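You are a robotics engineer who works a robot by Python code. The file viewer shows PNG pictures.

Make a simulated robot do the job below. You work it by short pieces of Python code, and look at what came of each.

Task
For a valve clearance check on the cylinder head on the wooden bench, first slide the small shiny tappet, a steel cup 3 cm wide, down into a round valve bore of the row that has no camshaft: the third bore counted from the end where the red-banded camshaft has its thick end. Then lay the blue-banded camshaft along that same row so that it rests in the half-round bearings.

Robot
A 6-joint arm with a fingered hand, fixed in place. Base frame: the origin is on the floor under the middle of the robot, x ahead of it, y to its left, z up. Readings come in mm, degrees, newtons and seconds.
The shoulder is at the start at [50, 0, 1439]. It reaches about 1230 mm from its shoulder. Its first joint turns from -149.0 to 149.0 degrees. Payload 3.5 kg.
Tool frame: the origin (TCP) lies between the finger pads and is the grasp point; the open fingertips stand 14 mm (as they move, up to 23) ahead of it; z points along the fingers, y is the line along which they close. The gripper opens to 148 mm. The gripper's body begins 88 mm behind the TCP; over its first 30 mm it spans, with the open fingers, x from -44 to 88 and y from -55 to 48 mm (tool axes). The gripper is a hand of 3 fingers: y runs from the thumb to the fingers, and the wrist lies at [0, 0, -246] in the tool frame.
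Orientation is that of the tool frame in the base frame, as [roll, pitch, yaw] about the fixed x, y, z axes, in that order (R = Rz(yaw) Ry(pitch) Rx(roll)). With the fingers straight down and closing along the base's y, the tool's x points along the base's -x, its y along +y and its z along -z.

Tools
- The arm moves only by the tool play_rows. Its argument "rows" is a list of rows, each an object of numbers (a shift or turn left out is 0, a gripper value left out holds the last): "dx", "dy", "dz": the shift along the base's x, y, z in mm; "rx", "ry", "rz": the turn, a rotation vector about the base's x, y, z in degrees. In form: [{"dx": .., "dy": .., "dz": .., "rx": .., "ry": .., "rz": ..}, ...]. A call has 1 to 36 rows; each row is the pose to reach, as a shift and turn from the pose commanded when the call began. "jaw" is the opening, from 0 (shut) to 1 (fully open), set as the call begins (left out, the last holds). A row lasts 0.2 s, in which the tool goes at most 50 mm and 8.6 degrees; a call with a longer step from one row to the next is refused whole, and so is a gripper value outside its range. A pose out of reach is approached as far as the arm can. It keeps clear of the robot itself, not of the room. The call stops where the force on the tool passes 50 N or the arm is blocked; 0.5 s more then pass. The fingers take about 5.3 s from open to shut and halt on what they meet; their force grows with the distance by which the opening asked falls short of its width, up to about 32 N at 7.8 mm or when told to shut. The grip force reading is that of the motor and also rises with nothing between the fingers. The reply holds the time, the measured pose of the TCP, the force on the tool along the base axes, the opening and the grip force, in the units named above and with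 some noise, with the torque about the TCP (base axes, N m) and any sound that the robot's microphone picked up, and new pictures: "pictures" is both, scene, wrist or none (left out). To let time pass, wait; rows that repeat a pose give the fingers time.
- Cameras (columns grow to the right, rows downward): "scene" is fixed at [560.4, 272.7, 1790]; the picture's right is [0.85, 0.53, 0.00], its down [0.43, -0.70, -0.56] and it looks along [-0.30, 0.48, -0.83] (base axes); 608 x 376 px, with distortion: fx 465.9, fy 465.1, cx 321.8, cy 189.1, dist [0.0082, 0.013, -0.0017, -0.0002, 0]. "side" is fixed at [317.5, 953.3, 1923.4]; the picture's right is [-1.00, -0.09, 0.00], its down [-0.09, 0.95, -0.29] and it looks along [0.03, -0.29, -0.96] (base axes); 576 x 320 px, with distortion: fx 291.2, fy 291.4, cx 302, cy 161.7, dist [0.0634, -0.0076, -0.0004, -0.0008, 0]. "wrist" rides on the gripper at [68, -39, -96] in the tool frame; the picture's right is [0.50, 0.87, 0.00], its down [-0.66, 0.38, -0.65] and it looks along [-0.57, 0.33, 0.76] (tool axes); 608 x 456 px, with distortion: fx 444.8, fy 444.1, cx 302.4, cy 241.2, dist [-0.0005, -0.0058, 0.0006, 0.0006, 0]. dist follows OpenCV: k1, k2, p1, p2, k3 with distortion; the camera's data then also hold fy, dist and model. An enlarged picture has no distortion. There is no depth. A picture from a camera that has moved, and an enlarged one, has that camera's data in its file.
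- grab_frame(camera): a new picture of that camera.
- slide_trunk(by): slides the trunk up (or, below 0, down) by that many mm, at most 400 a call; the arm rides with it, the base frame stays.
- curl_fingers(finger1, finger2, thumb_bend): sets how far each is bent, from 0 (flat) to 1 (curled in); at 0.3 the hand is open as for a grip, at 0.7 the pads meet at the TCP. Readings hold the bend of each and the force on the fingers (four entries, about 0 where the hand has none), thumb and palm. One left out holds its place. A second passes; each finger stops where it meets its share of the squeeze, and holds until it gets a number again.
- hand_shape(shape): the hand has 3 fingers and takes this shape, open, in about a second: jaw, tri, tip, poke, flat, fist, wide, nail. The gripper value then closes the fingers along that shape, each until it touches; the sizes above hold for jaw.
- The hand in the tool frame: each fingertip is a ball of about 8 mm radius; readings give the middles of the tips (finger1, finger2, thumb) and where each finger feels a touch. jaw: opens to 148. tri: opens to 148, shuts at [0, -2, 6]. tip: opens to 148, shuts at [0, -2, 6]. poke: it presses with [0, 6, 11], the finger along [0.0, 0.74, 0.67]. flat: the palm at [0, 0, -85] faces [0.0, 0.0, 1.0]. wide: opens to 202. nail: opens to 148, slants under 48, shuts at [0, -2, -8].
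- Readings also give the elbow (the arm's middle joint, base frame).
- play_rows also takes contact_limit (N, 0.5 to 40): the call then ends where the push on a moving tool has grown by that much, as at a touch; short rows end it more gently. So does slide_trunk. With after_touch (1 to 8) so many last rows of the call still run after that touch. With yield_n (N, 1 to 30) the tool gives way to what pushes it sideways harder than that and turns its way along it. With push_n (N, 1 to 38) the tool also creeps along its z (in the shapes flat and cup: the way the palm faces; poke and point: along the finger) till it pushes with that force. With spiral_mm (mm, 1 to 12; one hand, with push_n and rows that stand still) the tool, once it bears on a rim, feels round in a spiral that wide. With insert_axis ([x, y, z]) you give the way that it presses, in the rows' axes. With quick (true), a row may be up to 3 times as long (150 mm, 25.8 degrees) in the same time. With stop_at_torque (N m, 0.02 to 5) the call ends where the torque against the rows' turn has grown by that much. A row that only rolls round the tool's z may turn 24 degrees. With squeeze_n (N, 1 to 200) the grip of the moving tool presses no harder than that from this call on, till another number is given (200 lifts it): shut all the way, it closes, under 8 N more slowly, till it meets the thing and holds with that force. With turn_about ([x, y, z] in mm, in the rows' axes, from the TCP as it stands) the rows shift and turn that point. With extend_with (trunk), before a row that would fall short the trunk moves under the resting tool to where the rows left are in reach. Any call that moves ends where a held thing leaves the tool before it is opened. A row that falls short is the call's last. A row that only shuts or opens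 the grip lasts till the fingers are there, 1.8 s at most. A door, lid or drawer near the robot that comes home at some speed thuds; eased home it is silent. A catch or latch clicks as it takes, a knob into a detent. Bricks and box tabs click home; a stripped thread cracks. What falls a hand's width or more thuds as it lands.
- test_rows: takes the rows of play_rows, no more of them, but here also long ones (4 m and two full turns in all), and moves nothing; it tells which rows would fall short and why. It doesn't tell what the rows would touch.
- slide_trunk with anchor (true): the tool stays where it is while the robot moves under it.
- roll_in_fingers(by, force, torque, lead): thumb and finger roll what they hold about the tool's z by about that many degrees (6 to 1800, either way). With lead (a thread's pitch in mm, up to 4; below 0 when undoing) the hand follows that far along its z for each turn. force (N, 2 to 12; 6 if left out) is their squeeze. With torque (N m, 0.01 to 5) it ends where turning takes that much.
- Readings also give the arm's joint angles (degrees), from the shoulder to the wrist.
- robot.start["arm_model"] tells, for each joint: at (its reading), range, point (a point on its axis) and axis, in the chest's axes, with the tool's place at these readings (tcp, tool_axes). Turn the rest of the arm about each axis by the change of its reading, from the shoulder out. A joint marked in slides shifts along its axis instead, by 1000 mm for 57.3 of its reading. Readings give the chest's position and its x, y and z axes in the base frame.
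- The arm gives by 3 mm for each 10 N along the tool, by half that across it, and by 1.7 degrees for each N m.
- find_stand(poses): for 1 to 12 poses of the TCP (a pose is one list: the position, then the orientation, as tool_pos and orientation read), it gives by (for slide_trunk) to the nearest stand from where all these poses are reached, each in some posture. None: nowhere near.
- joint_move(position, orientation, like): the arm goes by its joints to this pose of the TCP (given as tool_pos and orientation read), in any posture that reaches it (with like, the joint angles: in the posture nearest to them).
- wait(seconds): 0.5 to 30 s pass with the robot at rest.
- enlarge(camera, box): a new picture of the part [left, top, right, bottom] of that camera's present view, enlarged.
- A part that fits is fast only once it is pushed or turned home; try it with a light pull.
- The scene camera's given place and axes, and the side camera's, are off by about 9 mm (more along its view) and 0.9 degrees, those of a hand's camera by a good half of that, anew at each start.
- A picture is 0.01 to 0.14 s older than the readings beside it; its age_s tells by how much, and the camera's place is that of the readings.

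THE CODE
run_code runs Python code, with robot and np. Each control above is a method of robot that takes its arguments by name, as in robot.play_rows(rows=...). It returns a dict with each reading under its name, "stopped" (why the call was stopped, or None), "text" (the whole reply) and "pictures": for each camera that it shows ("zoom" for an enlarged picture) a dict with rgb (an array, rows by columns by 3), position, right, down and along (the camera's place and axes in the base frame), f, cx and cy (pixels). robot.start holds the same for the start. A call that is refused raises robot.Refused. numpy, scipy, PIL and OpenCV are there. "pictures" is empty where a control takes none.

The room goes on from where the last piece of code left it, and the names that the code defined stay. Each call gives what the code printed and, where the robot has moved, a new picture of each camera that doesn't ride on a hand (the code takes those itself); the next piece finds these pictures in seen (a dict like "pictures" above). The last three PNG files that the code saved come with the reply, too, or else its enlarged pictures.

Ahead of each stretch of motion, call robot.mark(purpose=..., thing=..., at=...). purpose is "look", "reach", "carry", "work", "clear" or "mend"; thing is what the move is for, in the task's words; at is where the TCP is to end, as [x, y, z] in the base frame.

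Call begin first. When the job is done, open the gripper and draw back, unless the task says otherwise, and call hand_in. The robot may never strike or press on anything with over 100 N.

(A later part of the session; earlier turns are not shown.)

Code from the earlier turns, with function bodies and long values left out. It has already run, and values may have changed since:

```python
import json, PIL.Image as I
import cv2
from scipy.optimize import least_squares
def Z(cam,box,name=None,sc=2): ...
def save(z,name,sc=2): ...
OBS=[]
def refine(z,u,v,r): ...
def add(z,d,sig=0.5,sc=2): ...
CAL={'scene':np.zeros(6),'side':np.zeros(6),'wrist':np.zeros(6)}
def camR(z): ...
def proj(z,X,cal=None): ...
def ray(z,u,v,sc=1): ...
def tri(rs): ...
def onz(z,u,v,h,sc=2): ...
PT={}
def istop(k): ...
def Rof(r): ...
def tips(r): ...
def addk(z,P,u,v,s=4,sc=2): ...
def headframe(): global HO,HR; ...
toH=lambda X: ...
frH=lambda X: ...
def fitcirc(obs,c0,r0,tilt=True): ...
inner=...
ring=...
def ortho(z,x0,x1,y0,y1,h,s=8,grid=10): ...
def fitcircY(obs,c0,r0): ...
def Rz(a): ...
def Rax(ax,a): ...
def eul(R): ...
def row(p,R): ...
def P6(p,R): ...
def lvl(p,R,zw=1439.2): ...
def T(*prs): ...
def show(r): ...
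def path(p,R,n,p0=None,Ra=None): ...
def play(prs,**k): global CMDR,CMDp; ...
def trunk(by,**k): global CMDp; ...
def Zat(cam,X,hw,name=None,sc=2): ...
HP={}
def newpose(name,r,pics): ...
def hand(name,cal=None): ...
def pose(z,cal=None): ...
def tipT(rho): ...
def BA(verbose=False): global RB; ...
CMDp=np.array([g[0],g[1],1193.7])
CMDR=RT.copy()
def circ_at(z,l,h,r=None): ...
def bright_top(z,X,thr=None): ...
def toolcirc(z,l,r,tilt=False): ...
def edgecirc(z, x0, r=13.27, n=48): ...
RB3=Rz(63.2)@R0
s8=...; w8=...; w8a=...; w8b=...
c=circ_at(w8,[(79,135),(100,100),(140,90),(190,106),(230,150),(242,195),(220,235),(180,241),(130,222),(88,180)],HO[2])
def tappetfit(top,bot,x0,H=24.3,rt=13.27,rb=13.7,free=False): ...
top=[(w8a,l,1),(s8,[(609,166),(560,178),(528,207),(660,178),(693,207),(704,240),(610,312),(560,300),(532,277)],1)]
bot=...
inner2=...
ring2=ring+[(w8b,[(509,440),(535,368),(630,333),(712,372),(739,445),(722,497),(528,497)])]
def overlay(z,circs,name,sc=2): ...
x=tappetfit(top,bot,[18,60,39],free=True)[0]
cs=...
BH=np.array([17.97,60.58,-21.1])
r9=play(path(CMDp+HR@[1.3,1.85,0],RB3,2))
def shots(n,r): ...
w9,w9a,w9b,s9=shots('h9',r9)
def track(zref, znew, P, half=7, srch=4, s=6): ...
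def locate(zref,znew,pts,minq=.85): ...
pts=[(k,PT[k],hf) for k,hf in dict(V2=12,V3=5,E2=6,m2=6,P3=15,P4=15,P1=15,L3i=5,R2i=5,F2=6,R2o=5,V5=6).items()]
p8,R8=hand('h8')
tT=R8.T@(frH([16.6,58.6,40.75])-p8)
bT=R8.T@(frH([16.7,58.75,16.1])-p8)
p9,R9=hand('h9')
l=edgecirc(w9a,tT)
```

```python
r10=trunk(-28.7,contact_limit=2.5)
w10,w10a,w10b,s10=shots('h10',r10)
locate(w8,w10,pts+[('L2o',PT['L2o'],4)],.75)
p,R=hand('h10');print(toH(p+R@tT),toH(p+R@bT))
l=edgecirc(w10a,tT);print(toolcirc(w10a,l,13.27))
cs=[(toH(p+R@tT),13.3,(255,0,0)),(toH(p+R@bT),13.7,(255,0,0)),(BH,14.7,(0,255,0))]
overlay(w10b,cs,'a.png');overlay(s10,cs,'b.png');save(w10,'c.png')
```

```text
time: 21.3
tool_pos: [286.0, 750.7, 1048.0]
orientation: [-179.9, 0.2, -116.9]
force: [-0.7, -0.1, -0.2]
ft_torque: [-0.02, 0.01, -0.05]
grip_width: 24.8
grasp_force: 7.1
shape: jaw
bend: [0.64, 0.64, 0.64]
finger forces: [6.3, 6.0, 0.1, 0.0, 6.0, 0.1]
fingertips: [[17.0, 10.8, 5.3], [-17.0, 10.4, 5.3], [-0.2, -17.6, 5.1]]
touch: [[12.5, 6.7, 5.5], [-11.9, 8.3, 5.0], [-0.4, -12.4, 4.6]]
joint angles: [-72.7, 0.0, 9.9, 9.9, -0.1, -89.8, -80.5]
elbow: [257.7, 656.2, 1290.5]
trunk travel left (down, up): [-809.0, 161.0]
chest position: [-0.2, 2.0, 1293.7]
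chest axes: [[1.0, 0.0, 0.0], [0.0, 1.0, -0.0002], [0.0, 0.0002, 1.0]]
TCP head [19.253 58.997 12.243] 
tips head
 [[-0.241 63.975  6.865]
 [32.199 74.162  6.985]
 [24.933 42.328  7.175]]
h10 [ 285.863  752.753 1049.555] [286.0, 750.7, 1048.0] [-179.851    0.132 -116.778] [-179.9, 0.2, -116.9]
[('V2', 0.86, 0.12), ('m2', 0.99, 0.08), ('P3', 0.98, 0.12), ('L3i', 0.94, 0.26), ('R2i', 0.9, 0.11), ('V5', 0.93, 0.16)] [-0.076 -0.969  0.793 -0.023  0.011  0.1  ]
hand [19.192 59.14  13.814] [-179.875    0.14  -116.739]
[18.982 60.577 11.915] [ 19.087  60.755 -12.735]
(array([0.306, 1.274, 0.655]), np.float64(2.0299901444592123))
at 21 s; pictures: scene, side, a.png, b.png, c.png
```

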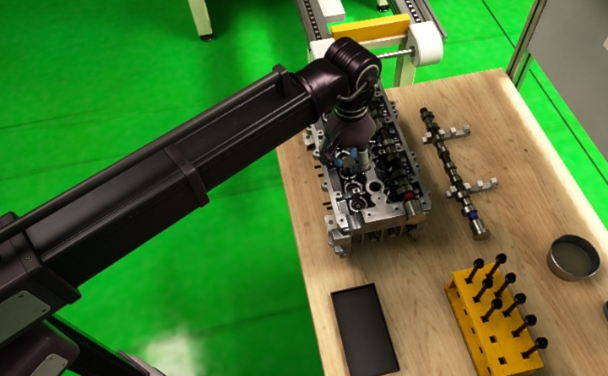

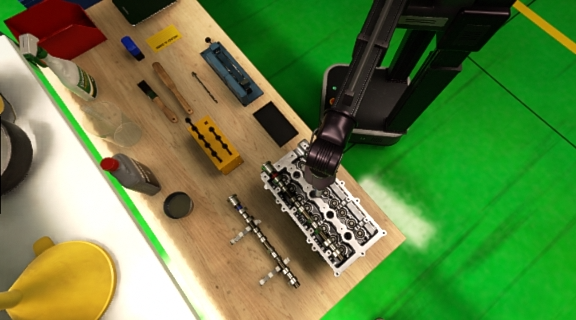

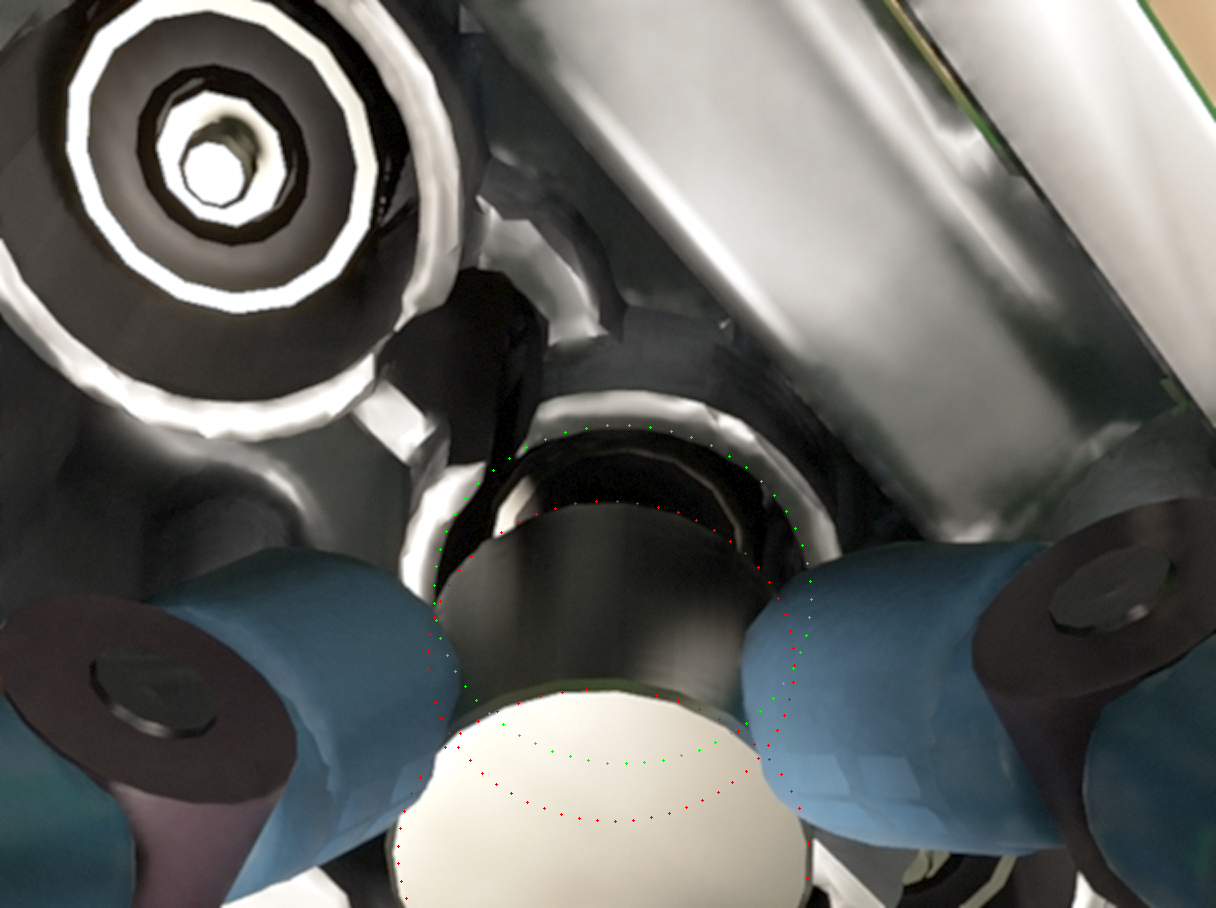

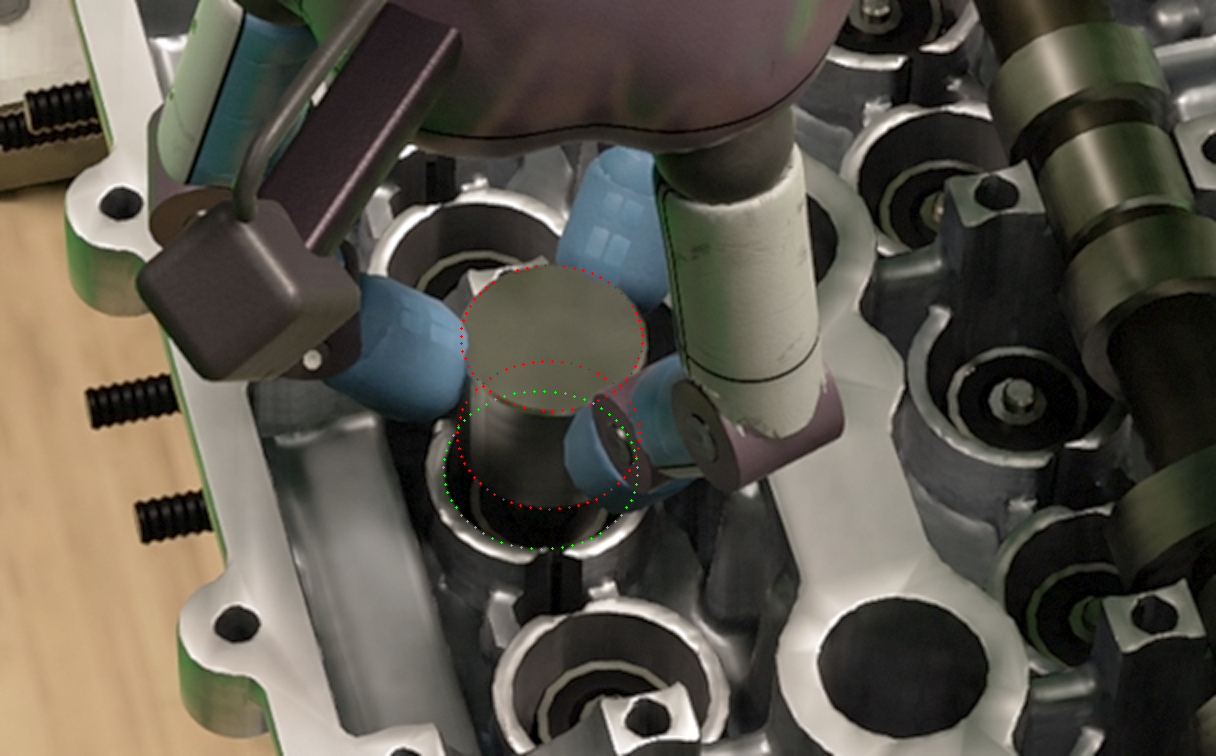

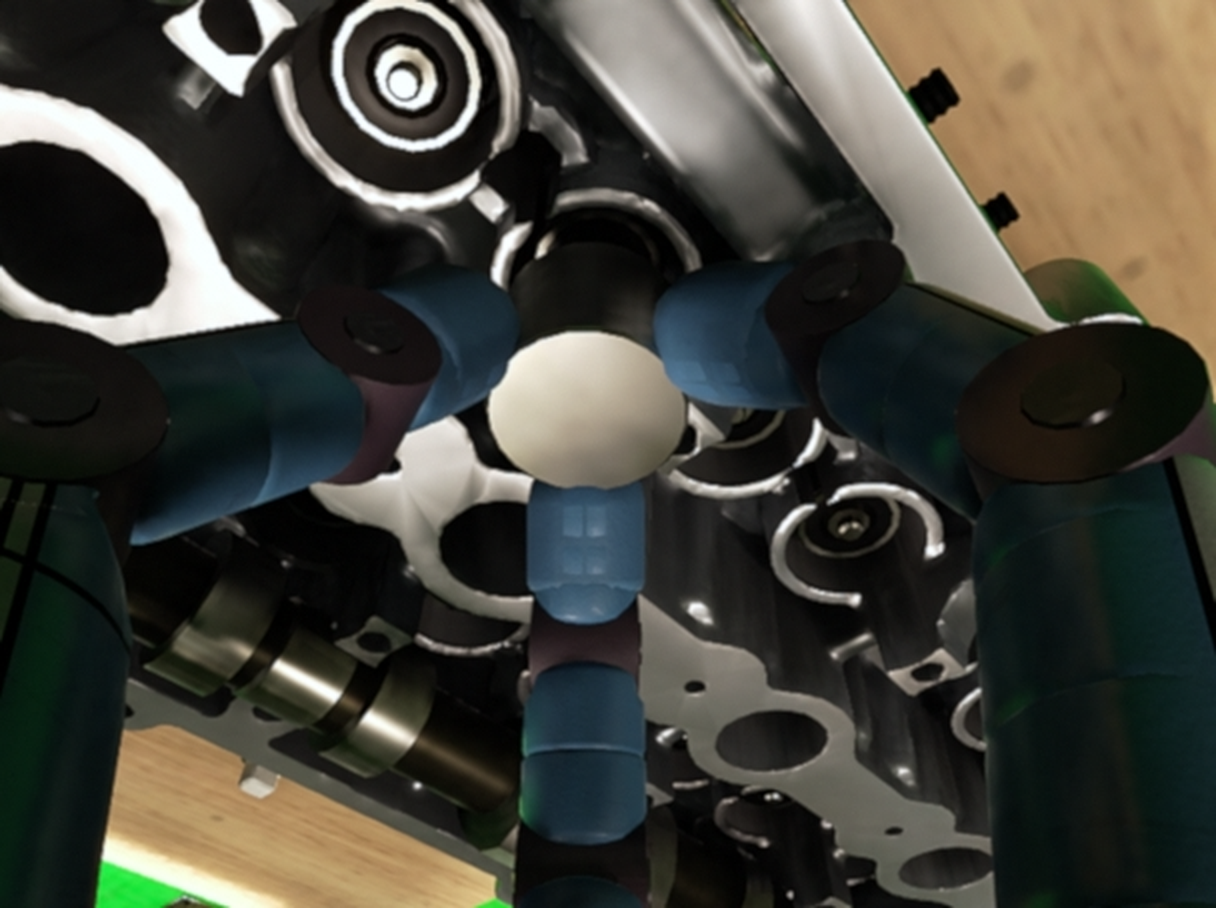

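```python
def locate2(z,obs,circs=()):
    n=z['hp']
    def f(e):
        cal=dict(CAL,**{n:e}); r=[(proj(zz,P,cal)-(np.array(uv)+.5)/2+.5)/s for zz,P,uv,s in obs]
        for zz,c,rad,l,s in circs:
            p,R=pose(zz,cal); l=(np.array(l)+.5)/2-.5; C=frH(c)
            d=np.c_[(l[:,0]-zz['cx'])/zz['f'],(l[:,1]-zz['cy'])/zz['f'],np.ones(len(l))]@R.T
            r.append((np.linalg.norm(p+d*((C[2]-p[2])/d[:,2])[:,None]-C,axis=1)-rad)/s)
        return np.concatenate(r+[e/[1.5,1.5,1.5,.1,.1,.1]])
    s=least_squares(f,HP[n]['e'],loss='soft_l1');HP[n]['e']=s.x;print(s.fun.round(1));print('hand',toH(hand(n)[0]),eul(hand(n)[1]))
locate2(w10,[(w10b,PT['V2'],(214,173),1),(w10,PT['m2'],(695,686),.4),(w10,PT['m3'],(893,830),.4),(w10,PT['L3i'],(929,671),.5),(w10,PT['R2i'],(375,641),.5),(w10,PT['V5'],(849,529),.6)],
 [(w10b,BH,14.55,[(440,580),(455,520),(560,440),(625,427),(700,447),(760,490),(800,550)],.2),(w10,toH(PT['P1']),12.0,[(30,140),(100,165),(150,215),(167,270),(145,303),(100,316),(40,297)],.2)])
p,R=hand('h10')
top=[(w10b,[(395,860),(405,815),(450,742),(520,702),(600,691),(680,705),(745,740),(805,850)],1),(w10,[(587,488),(530,474),(645,474)],1),(s10,[(556,266),(505,279),(474,308),(610,279),(640,310),(647,340),(552,411),(505,400),(477,375)],1)]
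bot=[(w10b,[(612,503),(555,510),(495,537),(445,588),(680,513),(740,552)],1),(s10,[(545,507),(500,495),(475,478)],.5)]
print(toH(p+R@tT),toH(p+R@bT));print(tappetfit(top,bot,[18,60,12],H=24.6,rt=13.3))
s10z=Z('scene',[332,150,370,180],'a.png')
```

```text
[-0.1 -0.5 -0.   0.3  0.7 -0.3 -1.4  0.9 -0.9  0.9  0.4  0.6 -2.  -0.4 -0.9  0.9 -0.4 -0.9  0.3  2.5 -0.3 -1.6 -0.1 -1.4  0.3  0.5 -0.1 -0.8  0.5
  0.9  0.5 -0.4]
hand [18.949 59.026 13.814] [-179.962    0.22  -116.88 ]
[18.744 60.468 11.917] [ 18.87   60.691 -12.732]
(array([19.629, 60.96 , 10.797, -0.   , -0.004]), np.float64(0.5210930975724484))
at 21 s; pictures: a.png
```

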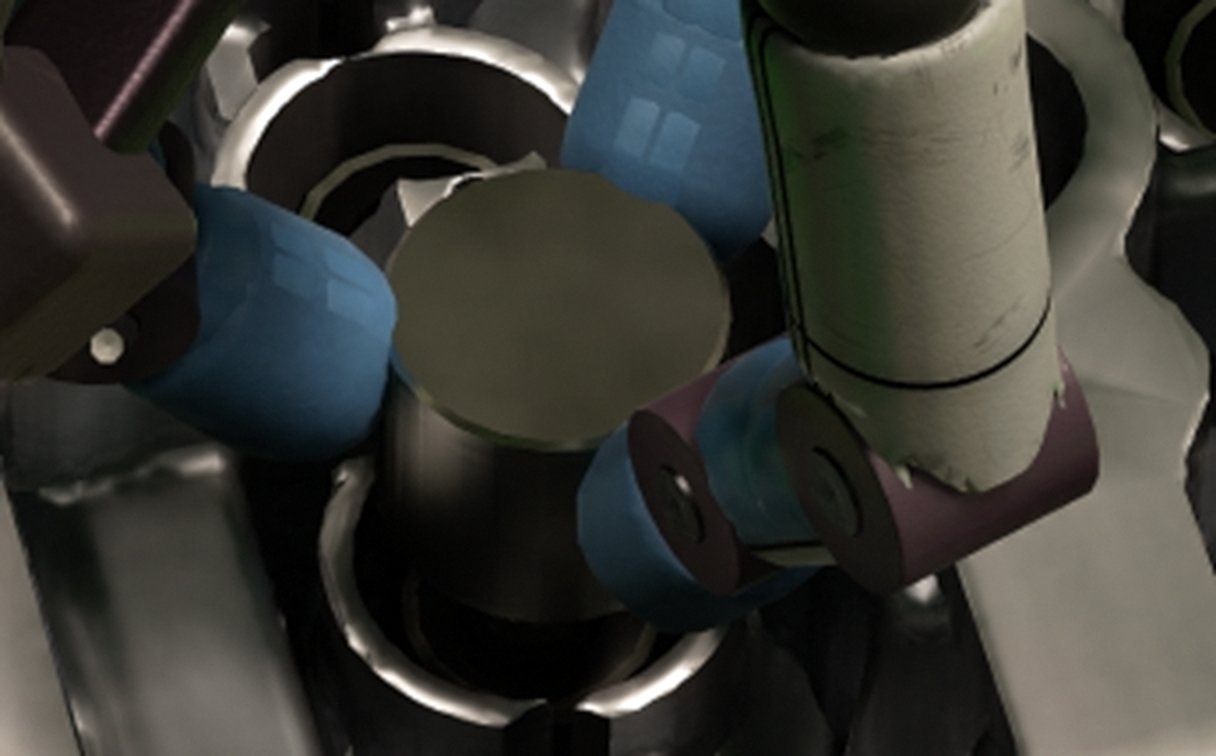

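```python
ls=[(555,168),(470,187),(415,228),(660,205),(710,255),(723,305),(705,360),(560,440),(480,425),(420,385)]
print(circ_at(s10z,ls,HO[2]+11.9))
r11=play(path(CMDp+HR@[-1.1,0.05,0],RB3,2))
w11,w11a,w11b,s11=shots('h11',r11); s11z=Z('scene',[332,150,370,180],'b.png')
pts2=[(k,PT[k],hf) for k,hf in dict(V2=6,m2=6,P3=15,P4=13,m3=6,L3i=5,R2i=5,V5=6).items()]+[('p1e',frH([45,8,0]),6),('l1',frH([22,3,0]),3),('rim',frH([10,47,-21]),4),('rim2',frH([20,34,-21]),5)]
locate(w10,w11,pts2)
print('moved',toH(hand('h11')[0])-toH(hand('h10')[0]))
P=frH([19.2,60.5,11.9])
def shift(za,zb,P,hf):
    uv,q=track(za,zb,P,hf); return toH(onz(zb,*uv,P[2],1))-toH(P),q
print('scene f1',shift(s10z,s11z,frH([0,66,9]),4),'thumb',shift(s10z,s11z,frH([26,44,12]),4),'wrist top',shift(w10a,w11a,P,14))
save(w11b,'a.png')
```

```text
(array([19.018, 60.538, 11.9  ]), array([13.215]), np.float64(0.26488034644022207))
time: 21.9
tool_pos: [284.7, 751.1, 1047.2]
orientation: [-179.9, 0.2, -116.9]
force: [0.8, -0.6, -0.5]
ft_torque: [-0.02, 0.01, 0.0]
grip_width: 24.8
grasp_force: 7.1
shape: jaw
bend: [0.64, 0.64, 0.64]
finger forces: [6.4, 6.1, 0.0, 0.0, 5.9, 0.1]
fingertips: [[17.0, 10.8, 5.3], [-17.0, 10.4, 5.3], [-0.2, -17.6, 5.1]]
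touch: [[12.5, 6.5, 5.2], [-11.8, 8.6, 4.9], [-1.0, -13.1, 5.2]]
joint angles: [-72.7, 0.0, 9.9, 9.9, -0.1, -89.8, -80.5]
elbow: [253.8, 653.8, 1295.8]
joints allow a turn about the tool's z of: [250.0, -90.0]
trunk travel left (down, up): [-809.0, 161.0]
chest position: [-0.2, 1.9, 1293.8]
chest axes: [[1.0, 0.0, 0.0], [0.0, 1.0, -0.0002], [0.0, 0.0002, 1.0]]
TCP head [18.616 60.199 11.443] 
tips head
 [[-0.878 65.177  6.065]
 [31.563 75.364  6.185]
 [24.296 43.53   6.375]]
h11 [ 284.871  751.011 1049.316] [284.7, 751.1, 1047.2] [-179.813    0.121 -116.822] [-179.9, 0.2, -116.9]
[('V2', 0.99, 0.06), ('m2', 1.0, 0.1), ('P3', 1.0, 0.0), ('P4', 0.95, 0.59), ('m3', 1.0, 0.06), ('L3i', 1.0, 0.04), ('R2i', 0.96, 0.08), ('V5', 0.98, 0.1), ('p1e', 1.0, 0.11), ('l1', 1.0, 0.11), ('rim', 0.99, 0.03), ('rim2', 1.0, 0.14)] [ 0.002 -0.835  1.457  0.102  0.051 -0.026]
hand [18.056 59.515 13.958] [-179.947    0.228 -116.887]
moved [-0.892  0.489  0.144]
scene f1 (array([-0.874,  0.377,  0.   ]), np.float32(0.9969442)) thumb (array([-0.95 ,  0.428,  0.   ]), np.float32(0.9692237)) wrist top (array([-0.749,  0.541,  0.   ]), np.float32(0.960665))
at 22 s; pictures: scene, side, b.png, a.png
```

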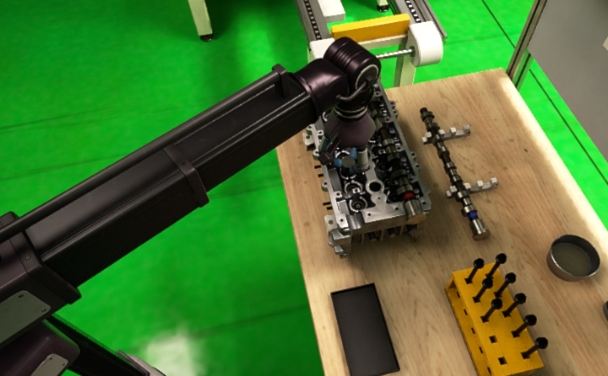

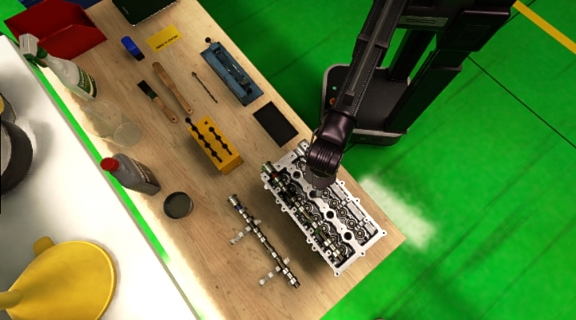

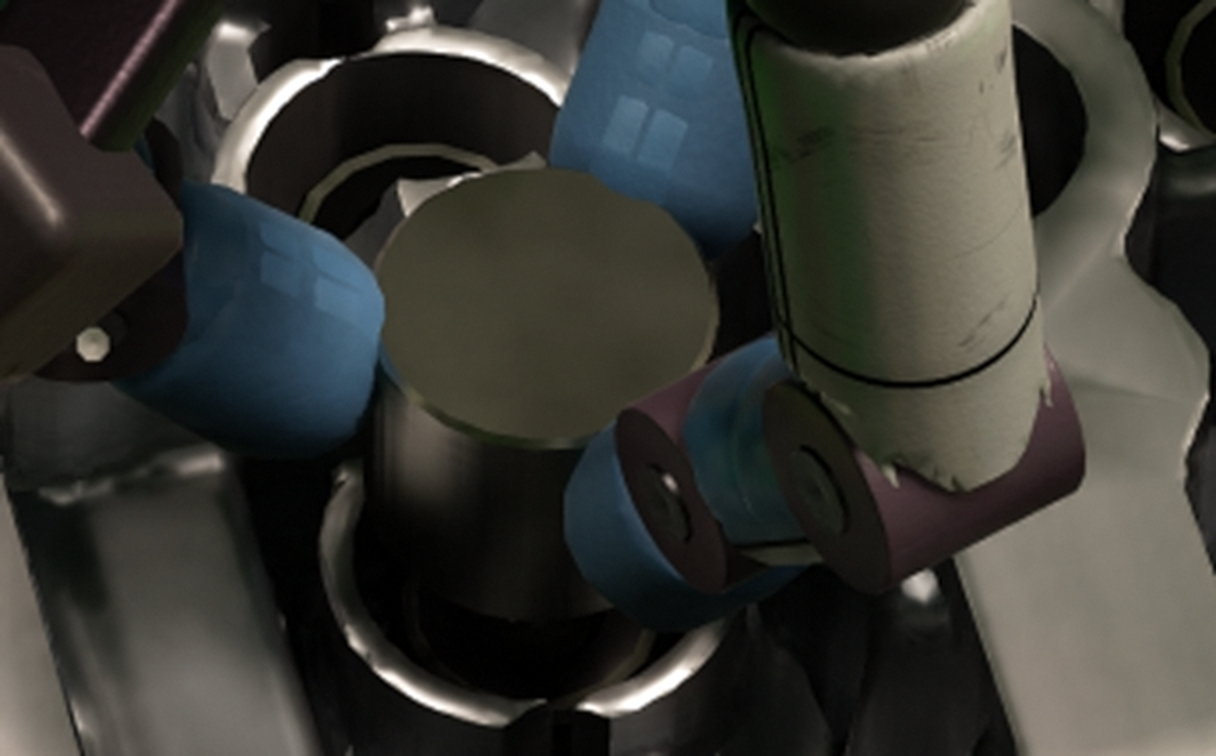

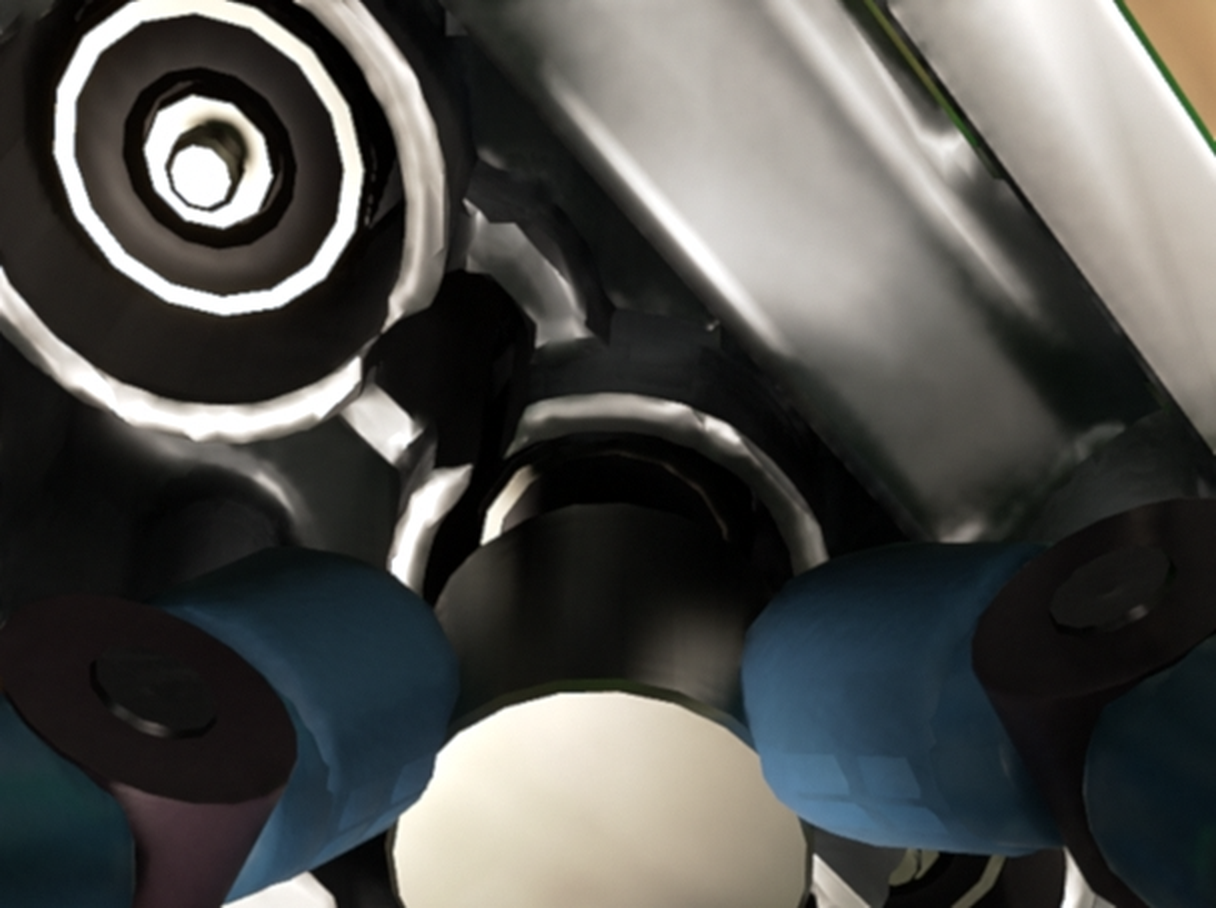

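```python
r12=trunk(-2.2,contact_limit=2.5)
r12=play([(CMDp,CMDR)],jaw=0.0,squeeze_n=2)
w12,w12a,w12b,s12=shots('h12',r12); s12z=Z('scene',[332,150,370,180],'b.png')
locate(w10,w12,pts2)
print('moved',toH(hand('h12')[0])-toH(hand('h10')[0]))
save(w12b,'a.png');save(w12a,'c.png')
```

```text
time: 22.7
tool_pos: [283.5, 751.0, 1045.2]
orientation: [-179.9, 0.2, -116.9]
force: [-0.6, -0.5, -0.3]
ft_torque: [0.0, -0.02, 0.01]
grip_width: 24.8
grasp_force: 7.1
shape: jaw
bend: [0.64, 0.64, 0.64]
finger forces: [6.5, 6.0, 0.0, 0.0, 6.0, 0.0]
fingertips: [[17.0, 10.8, 5.3], [-17.0, 10.4, 5.3], [-0.2, -17.6, 5.1]]
touch: [[11.8, 6.9, 4.7], [-11.7, 8.5, 5.2], [-1.3, -12.7, 4.9]]
joint angles: [-72.7, 0.0, 9.9, 9.9, -0.1, -89.8, -80.5]
elbow: [255.8, 654.1, 1291.2]
trunk travel left (down, up): [-807.0, 163.0]
chest position: [-1.0, 0.3, 1292.5]
chest axes: [[1.0, 0.0, 0.0], [0.0, 1.0, -0.0002], [0.0, 0.0002, 1.0]]
TCP head [17.697 60.977  9.443] 
tips head
 [[-1.797 65.955  4.065]
 [30.643 76.142  4.185]
 [23.377 44.307  4.375]]
time: 23.5
tool_pos: [283.3, 751.2, 1045.3]
orientation: [-179.9, 0.2, -116.9]
force: [0.8, 0.9, -1.2]
mean force: [0.04, 0.09, -0.46]
ft_torque: [0.01, -0.02, 0.02]
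grip_width: 23.3
grasp_force: 2.0
shape: jaw
bend: [0.63, 0.63, 0.64]
finger forces: [2.6, 2.4, 0.0, 0.0, 2.6, 0.0]
fingertips: [[18.0, 10.5, 6.3], [-16.6, 11.3, 6.7], [0.6, -20.0, 5.7]]
touch: [[13.0, 7.3, 4.9], [-12.1, 8.7, 6.1], [-1.1, -12.6, 6.1]]
joint angles: [-72.7, 0.0, 9.9, 9.9, -0.1, -89.8, -80.5]
elbow: [255.8, 654.1, 1291.2]
joints allow a turn about the tool's z of: [250.0, -90.0]
trunk travel left (down, up): [-807.0, 163.0]
chest position: [-1.0, 0.3, 1292.6]
chest axes: [[1.0, 0.0, 0.0], [0.0, 1.0, -0.0002], [0.0, 0.0002, 1.0]]
TCP head [17.697 61.259  9.543] 
tips head
 [[-2.65  65.641  3.162]
 [29.989 77.155  2.882]
 [23.365 42.06   3.876]]
h12 [ 284.95  751.69 1047.89] [283.3, 751.2, 1045.3] [-179.95     0.105 -116.819] [-179.9, 0.2, -116.9]
[('V2', 0.99, 0.06), ('m2', 1.0, 0.07), ('P3', 0.99, 0.06), ('P4', 0.98, 0.55), ('m3', 1.0, 0.01), ('L3i', 0.99, 0.05), ('R2i', 0.97, 0.03), ('V5', 0.98, 0.12), ('p1e', 1.0, 0.24), ('l1', 0.99, 0.28), ('rim', 0.99, 0.08), ('rim2', 1.0, 0.21)] [ 0.246 -1.675  0.726  0.06   0.023  0.   ]
hand [17.443 59.491 11.564] [-179.972    0.196 -116.859]
moved [-1.506  0.465 -2.25 ]
at 23 s; pictures: scene, side, b.png, a.png, c.png
```

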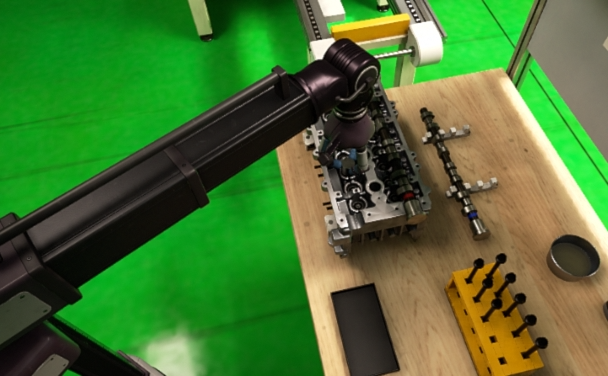

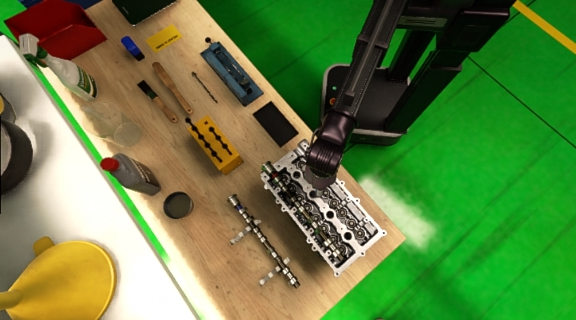

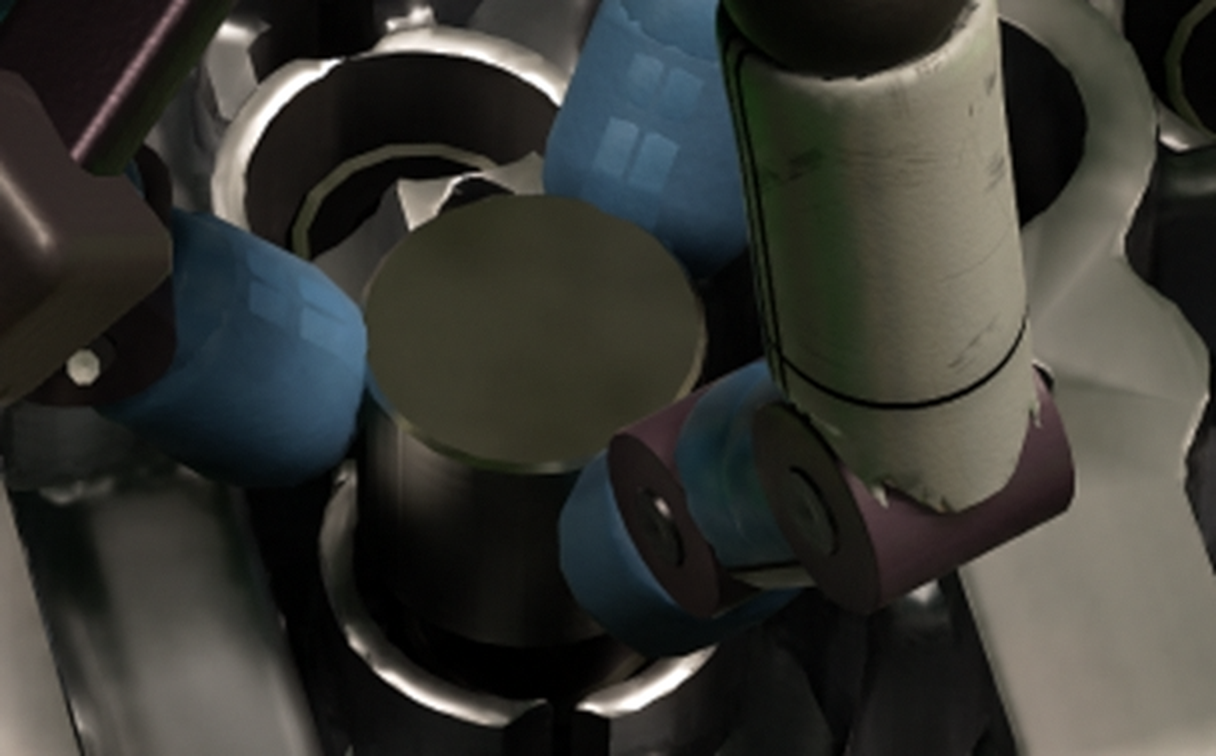

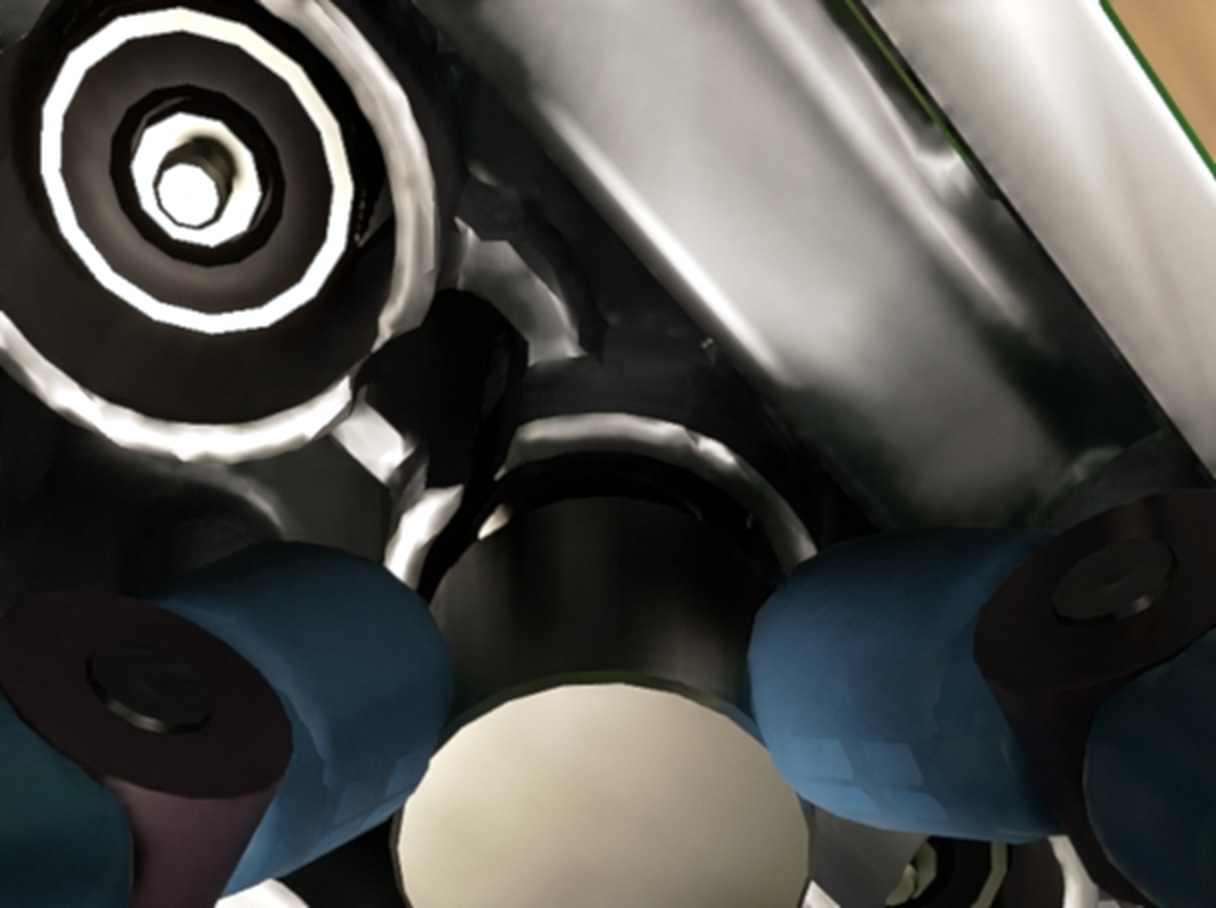

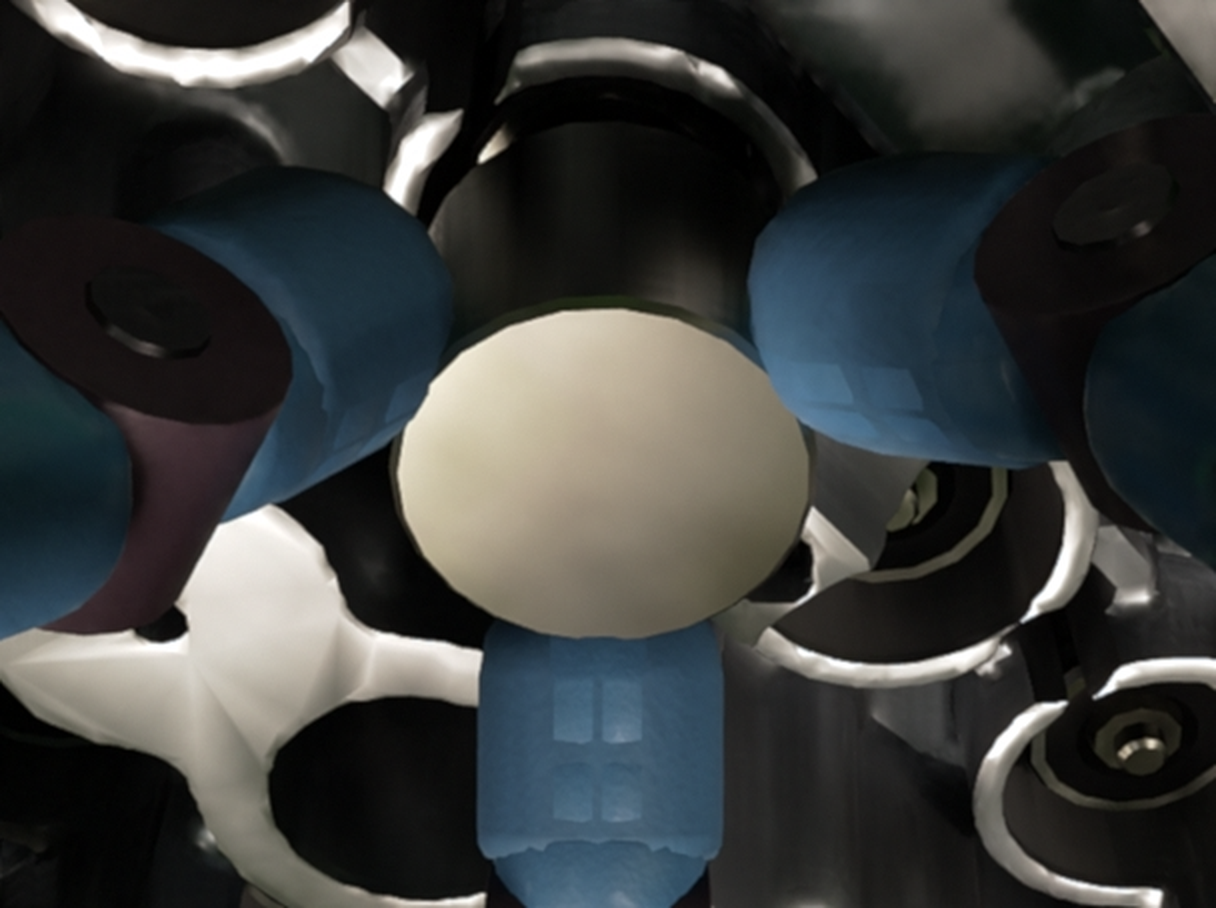

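```python
lt=[(398,470),(412,412),(465,345),(530,317),(605,308),(690,323),(750,360),(810,470),(790,552),(725,612),(605,639),(490,615),(420,552)]
lb=[(607,121),(550,129),(490,158),(440,205),(690,134),(745,165)]
ls=[(535,194),(450,213),(392,255),(635,228),(685,280),(701,335),(680,390),(540,466),(460,452),(400,415)]
lsb=[(525,647),(450,635),(590,637),(400,604)]
x,e=toolcirc(w12a,lt,13.27);p,R=hand('h12');print(x,e,toH(p+R@x))
print(tappetfit([(w12a,lt,1),(s12z,ls,1)],[(w12a,lb,1),(s12z,lsb,1)],[18,60,9],H=24.6,rt=13.27))
for zz in (8.4,8.9,9.4):
    print(zz,circ_at(w12a,lt,HO[2]+zz)[:2],circ_at(s12z,ls,HO[2]+zz)[:2],circ_at(w12a,lb,HO[2]+zz-24.6,13.7)[0],circ_at(s12z,lsb,HO[2]+zz-24.6,13.7)[0])
print('rim scene',circ_at(s12z,[(356,560),(375,625),(440,682),(500,700),(600,696),(670,665)],HO[2]-21.1,14.7), circ_at(w12a,[(420,195),(435,160),(540,86),(600,76),(680,90),(745,133),(782,185)],HO[2]-21.1,14.55))
```

```text
[0.498 1.066 1.283] 0.2405118658690597 [16.642 60.35  10.279]
(array([17.227, 60.82 ,  8.927,  0.   , -0.007]), np.float64(0.5402083589065825))
8.4 (array([17.629, 61.354,  8.4  ]), array([13.544])) (array([17.366, 60.966,  8.4  ]), array([13.246])) [ 17.409  61.157 -16.2  ] [ 17.183  61.246 -16.2  ]
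8.9 (array([17.367, 61.087,  8.9  ]), array([13.475])) (array([17.265, 60.609,  8.9  ]), array([13.237])) [ 17.238  60.999 -15.7  ] [ 17.09  60.91 -15.7 ]
9.4 (array([17.105, 60.82 ,  9.4  ]), array([13.405])) (array([17.164, 60.253,  9.4  ]), array([13.228])) [ 17.067  60.841 -15.2  ] [ 16.997  60.573 -15.2  ]
rim scene (array([ 18.201,  59.689, -21.1  ]), array([], dtype=float64), np.float64(0.30343711536960605)) (array([ 17.807,  60.653, -21.1  ]), array([], dtype=float64), np.float64(0.17677673453309595))
at 23 s; pictures: none, as the robot has not moved
```

```python
r13=play(path(CMDp+HR@[0.75,-0.2,0],RB3,2))
w13,w13a,w13b,s13=shots('h13',r13); s13z=Z('scene',[332,150,370,180],'b.png')
locate(w10,w13,pts2)
print('moved',toH(hand('h13')[0])-toH(hand('h12')[0]))
print('scene f1',shift(s12z,s13z,frH([-1,66,7]),4),'thumb',shift(s12z,s13z,frH([25,44,10]),4),'wrist top',shift(w12a,w13a,frH([17.2,60.8,9]),14))
save(w13a,'a.png')
```

```text
time: 24.0
tool_pos: [283.4, 751.2, 1045.3]
orientation: [-179.9, 0.2, -116.9]
force: [0.8, 0.5, -1.1]
ft_torque: [-0.03, -0.03, 0.02]
grip_width: 24.5
grasp_force: 2.3
shape: jaw
bend: [0.63, 0.63, 0.64]
finger forces: [2.1, 1.6, 0.0, 0.0, 1.8, 0.0]
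fingertips: [[18.6, 10.6, 4.4], [-18.1, 11.3, 6.0], [0.6, -20.0, 5.7]]
touch: [[11.7, 7.2, 5.9], [-12.0, 7.8, 6.1], [-1.6, -13.0, 6.1]]
joint angles: [-72.7, 0.0, 9.9, 9.9, -0.1, -89.8, -80.5]
elbow: [255.8, 654.1, 1291.2]
joints allow a turn about the tool's z of: [250.0, -90.0]
trunk travel left (down, up): [-807.0, 163.0]
chest position: [-1.0, 0.3, 1292.6]
chest axes: [[1.0, 0.0, 0.0], [0.0, 1.0, -0.0002], [0.0, 0.0002, 1.0]]
TCP head [17.768 61.189  9.543] 
tips head
 [[-3.188 65.48   5.06 ]
 [31.482 77.551  3.587]
 [23.436 41.989  3.876]]
h13 [ 284.954  751.69  1047.89 ] [283.4, 751.2, 1045.3] [-179.947    0.106 -116.819] [-179.9, 0.2, -116.9]
[('V2', 1.0, 0.04), ('m2', 1.0, 0.06), ('P3', 0.99, 0.06), ('P4', 0.91, 0.75), ('m3', 1.0, 0.11), ('L3i', 0.99, 0.08), ('R2i', 0.97, 0.01), ('V5', 0.99, 0.11), ('p1e', 1.0, 0.16), ('l1', 1.0, 0.22), ('rim', 0.99, 0.12), ('rim2', 1.0, 0.22)] [ 0.239 -1.676  0.693  0.076  0.027 -0.   ]
hand [17.474 59.458 11.532] [-179.982    0.208 -116.86 ]
moved [ 0.031 -0.033 -0.033]
scene f1 (array([-0.01 ,  0.553,  0.   ]), np.float32(0.99634224)) thumb (array([ 0.126, -0.361,  0.   ]), np.float32(0.9829002)) wrist top (array([0.342, 0.094, 0.   ]), np.float32(0.97212696))
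at 24 s; pictures: scene, side, b.png, a.png
```

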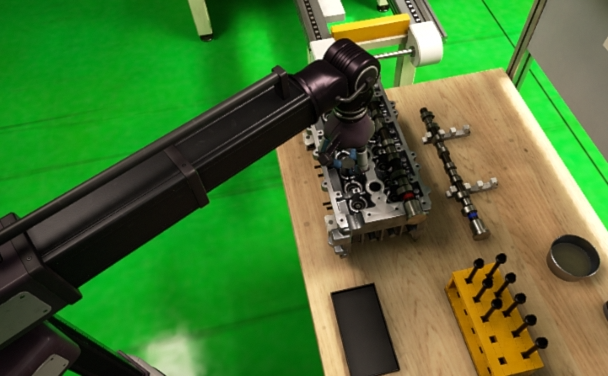

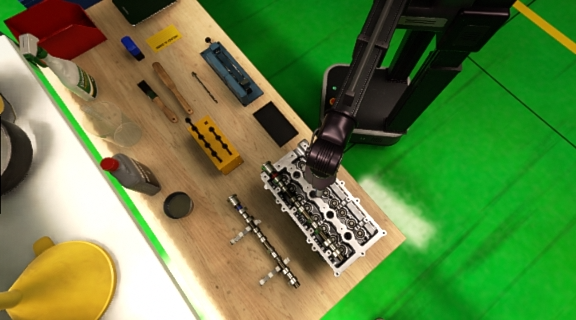

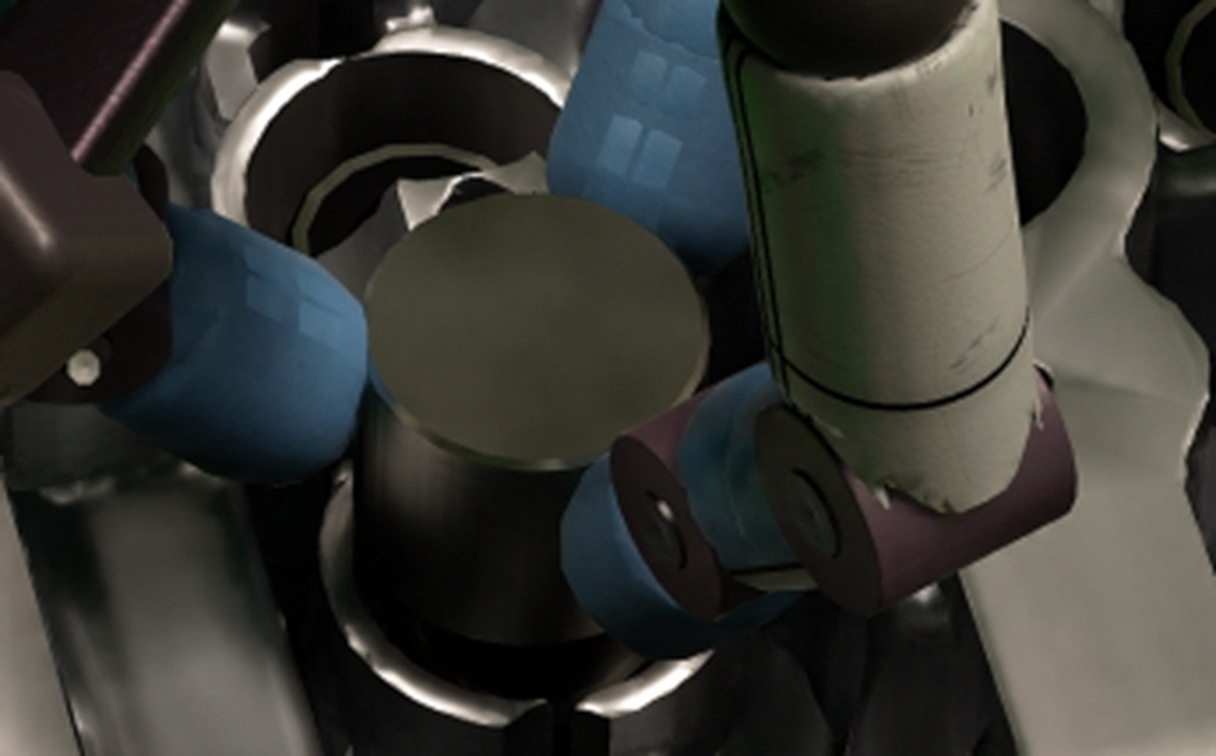

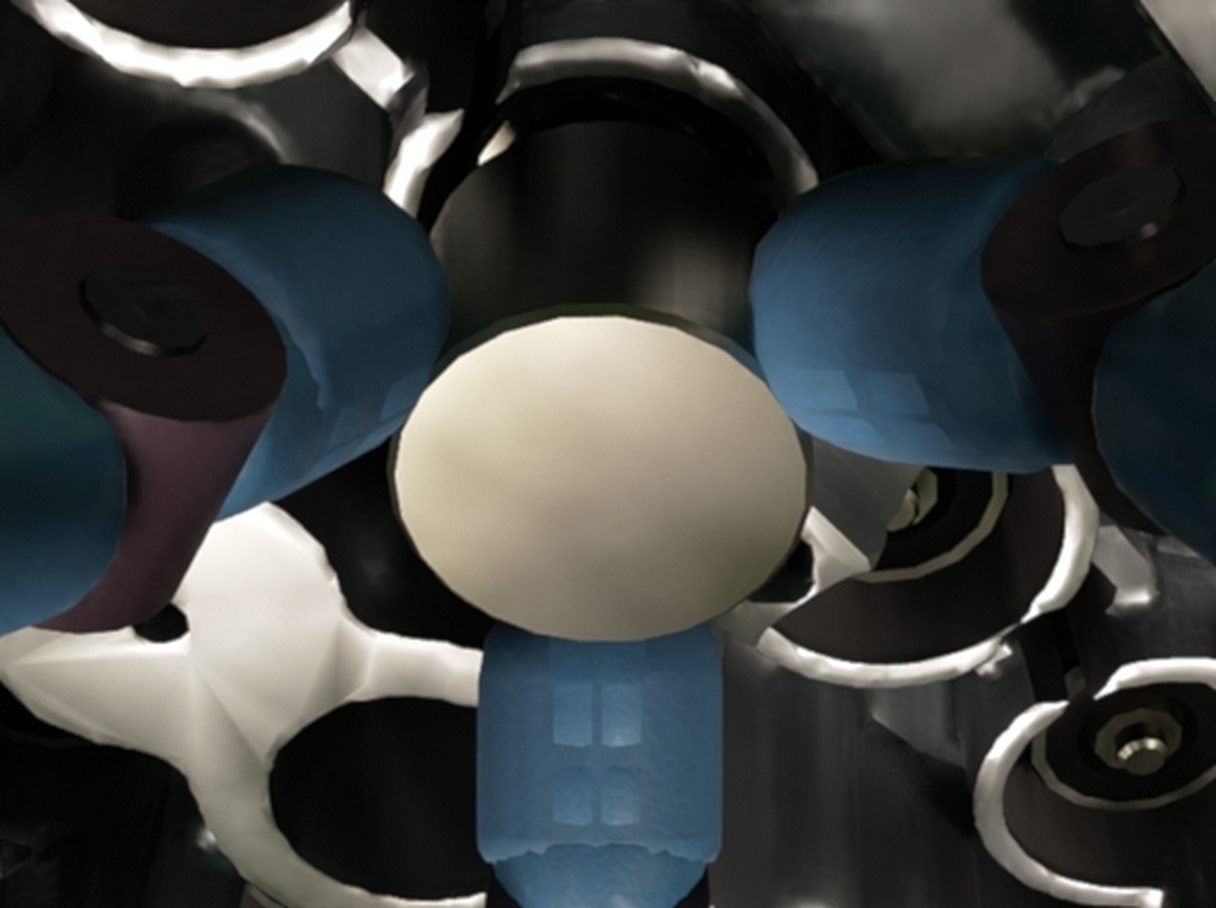

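```python
q=CMDp+HR@[0.6,-0.1,0]
r14=play([(q,RB3),(q,RB3)])
w14,w14a,w14b,s14=shots('h14',r14); s14z=Z('scene',[332,150,370,180],'b.png')
locate(w10,w14,pts2)
print('moved',toH(hand('h14')[0])-toH(hand('h12')[0]))
print('scene f1',shift(s13z,s14z,frH([-1,66,7]),4),'thumb',shift(s13z,s14z,frH([25,44,10]),4),'wrist top',shift(w13a,w14a,frH([17.2,60.8,9]),14))
save(w14a,'a.png')
```

```text
time: 24.5
tool_pos: [284.3, 751.1, 1046.1]
orientation: [-179.9, 0.2, -116.9]
force: [0.0, 0.1, -0.7]
ft_torque: [0.01, 0.02, -0.01]
grip_width: 24.7
grasp_force: 1.7
shape: jaw
bend: [0.63, 0.63, 0.64]
finger forces: [2.0, 1.5, 0.1, 0.1, 1.8, 0.0]
fingertips: [[18.1, 10.8, 6.5], [-18.1, 11.3, 6.0], [0.6, -20.0, 5.7]]
touch: [[11.9, 7.2, 5.7], [-12.5, 7.8, 5.9], [-1.0, -11.2, 6.4]]
joint angles: [-72.7, 0.0, 9.9, 9.9, -0.1, -89.8, -80.5]
elbow: [253.5, 656.4, 1291.2]
joints allow a turn about the tool's z of: [250.0, -90.0]
trunk travel left (down, up): [-807.0, 163.0]
chest position: [-0.9, 0.3, 1292.6]
chest axes: [[1.0, 0.0, 0.0], [0.0, 1.0, -0.0002], [0.0, 0.0002, 1.0]]
TCP head [18.334 60.482 10.343] 
tips head
 [[-2.201 65.117  3.761]
 [32.048 76.844  4.387]
 [24.001 41.282  4.676]]
h14 [ 284.465  751.679 1047.076] [284.3, 751.1, 1046.1] [-179.881    0.132 -116.813] [-179.9, 0.2, -116.9]
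[('V2', 0.99, 0.1), ('m2', 0.99, 0.13), ('P3', 0.99, 0.05), ('P4', 0.99, 0.26), ('m3', 0.99, 0.08), ('L3i', 0.99, 0.04), ('R2i', 0.97, 0.03), ('V5', 0.98, 0.04), ('p1e', 1.0, 0.09), ('l1', 1.0, 0.08), ('rim', 0.99, 0.13), ('rim2', 1.0, 0.15)] [ 0.702 -0.917  0.756  0.062  0.025 -0.031]
hand [18.445 59.484 11.587] [-179.941    0.21  -116.888]
moved [ 1.002 -0.007  0.023]
scene f1 (array([ 0.789, -0.143,  0.   ]), np.float32(0.996927)) thumb (array([0.865, 0.145, 0.   ]), np.float32(0.98599267)) wrist top (array([0.784, 0.047, 0.   ]), np.float32(0.97638816))
at 25 s; pictures: scene, side, b.png, a.png
```

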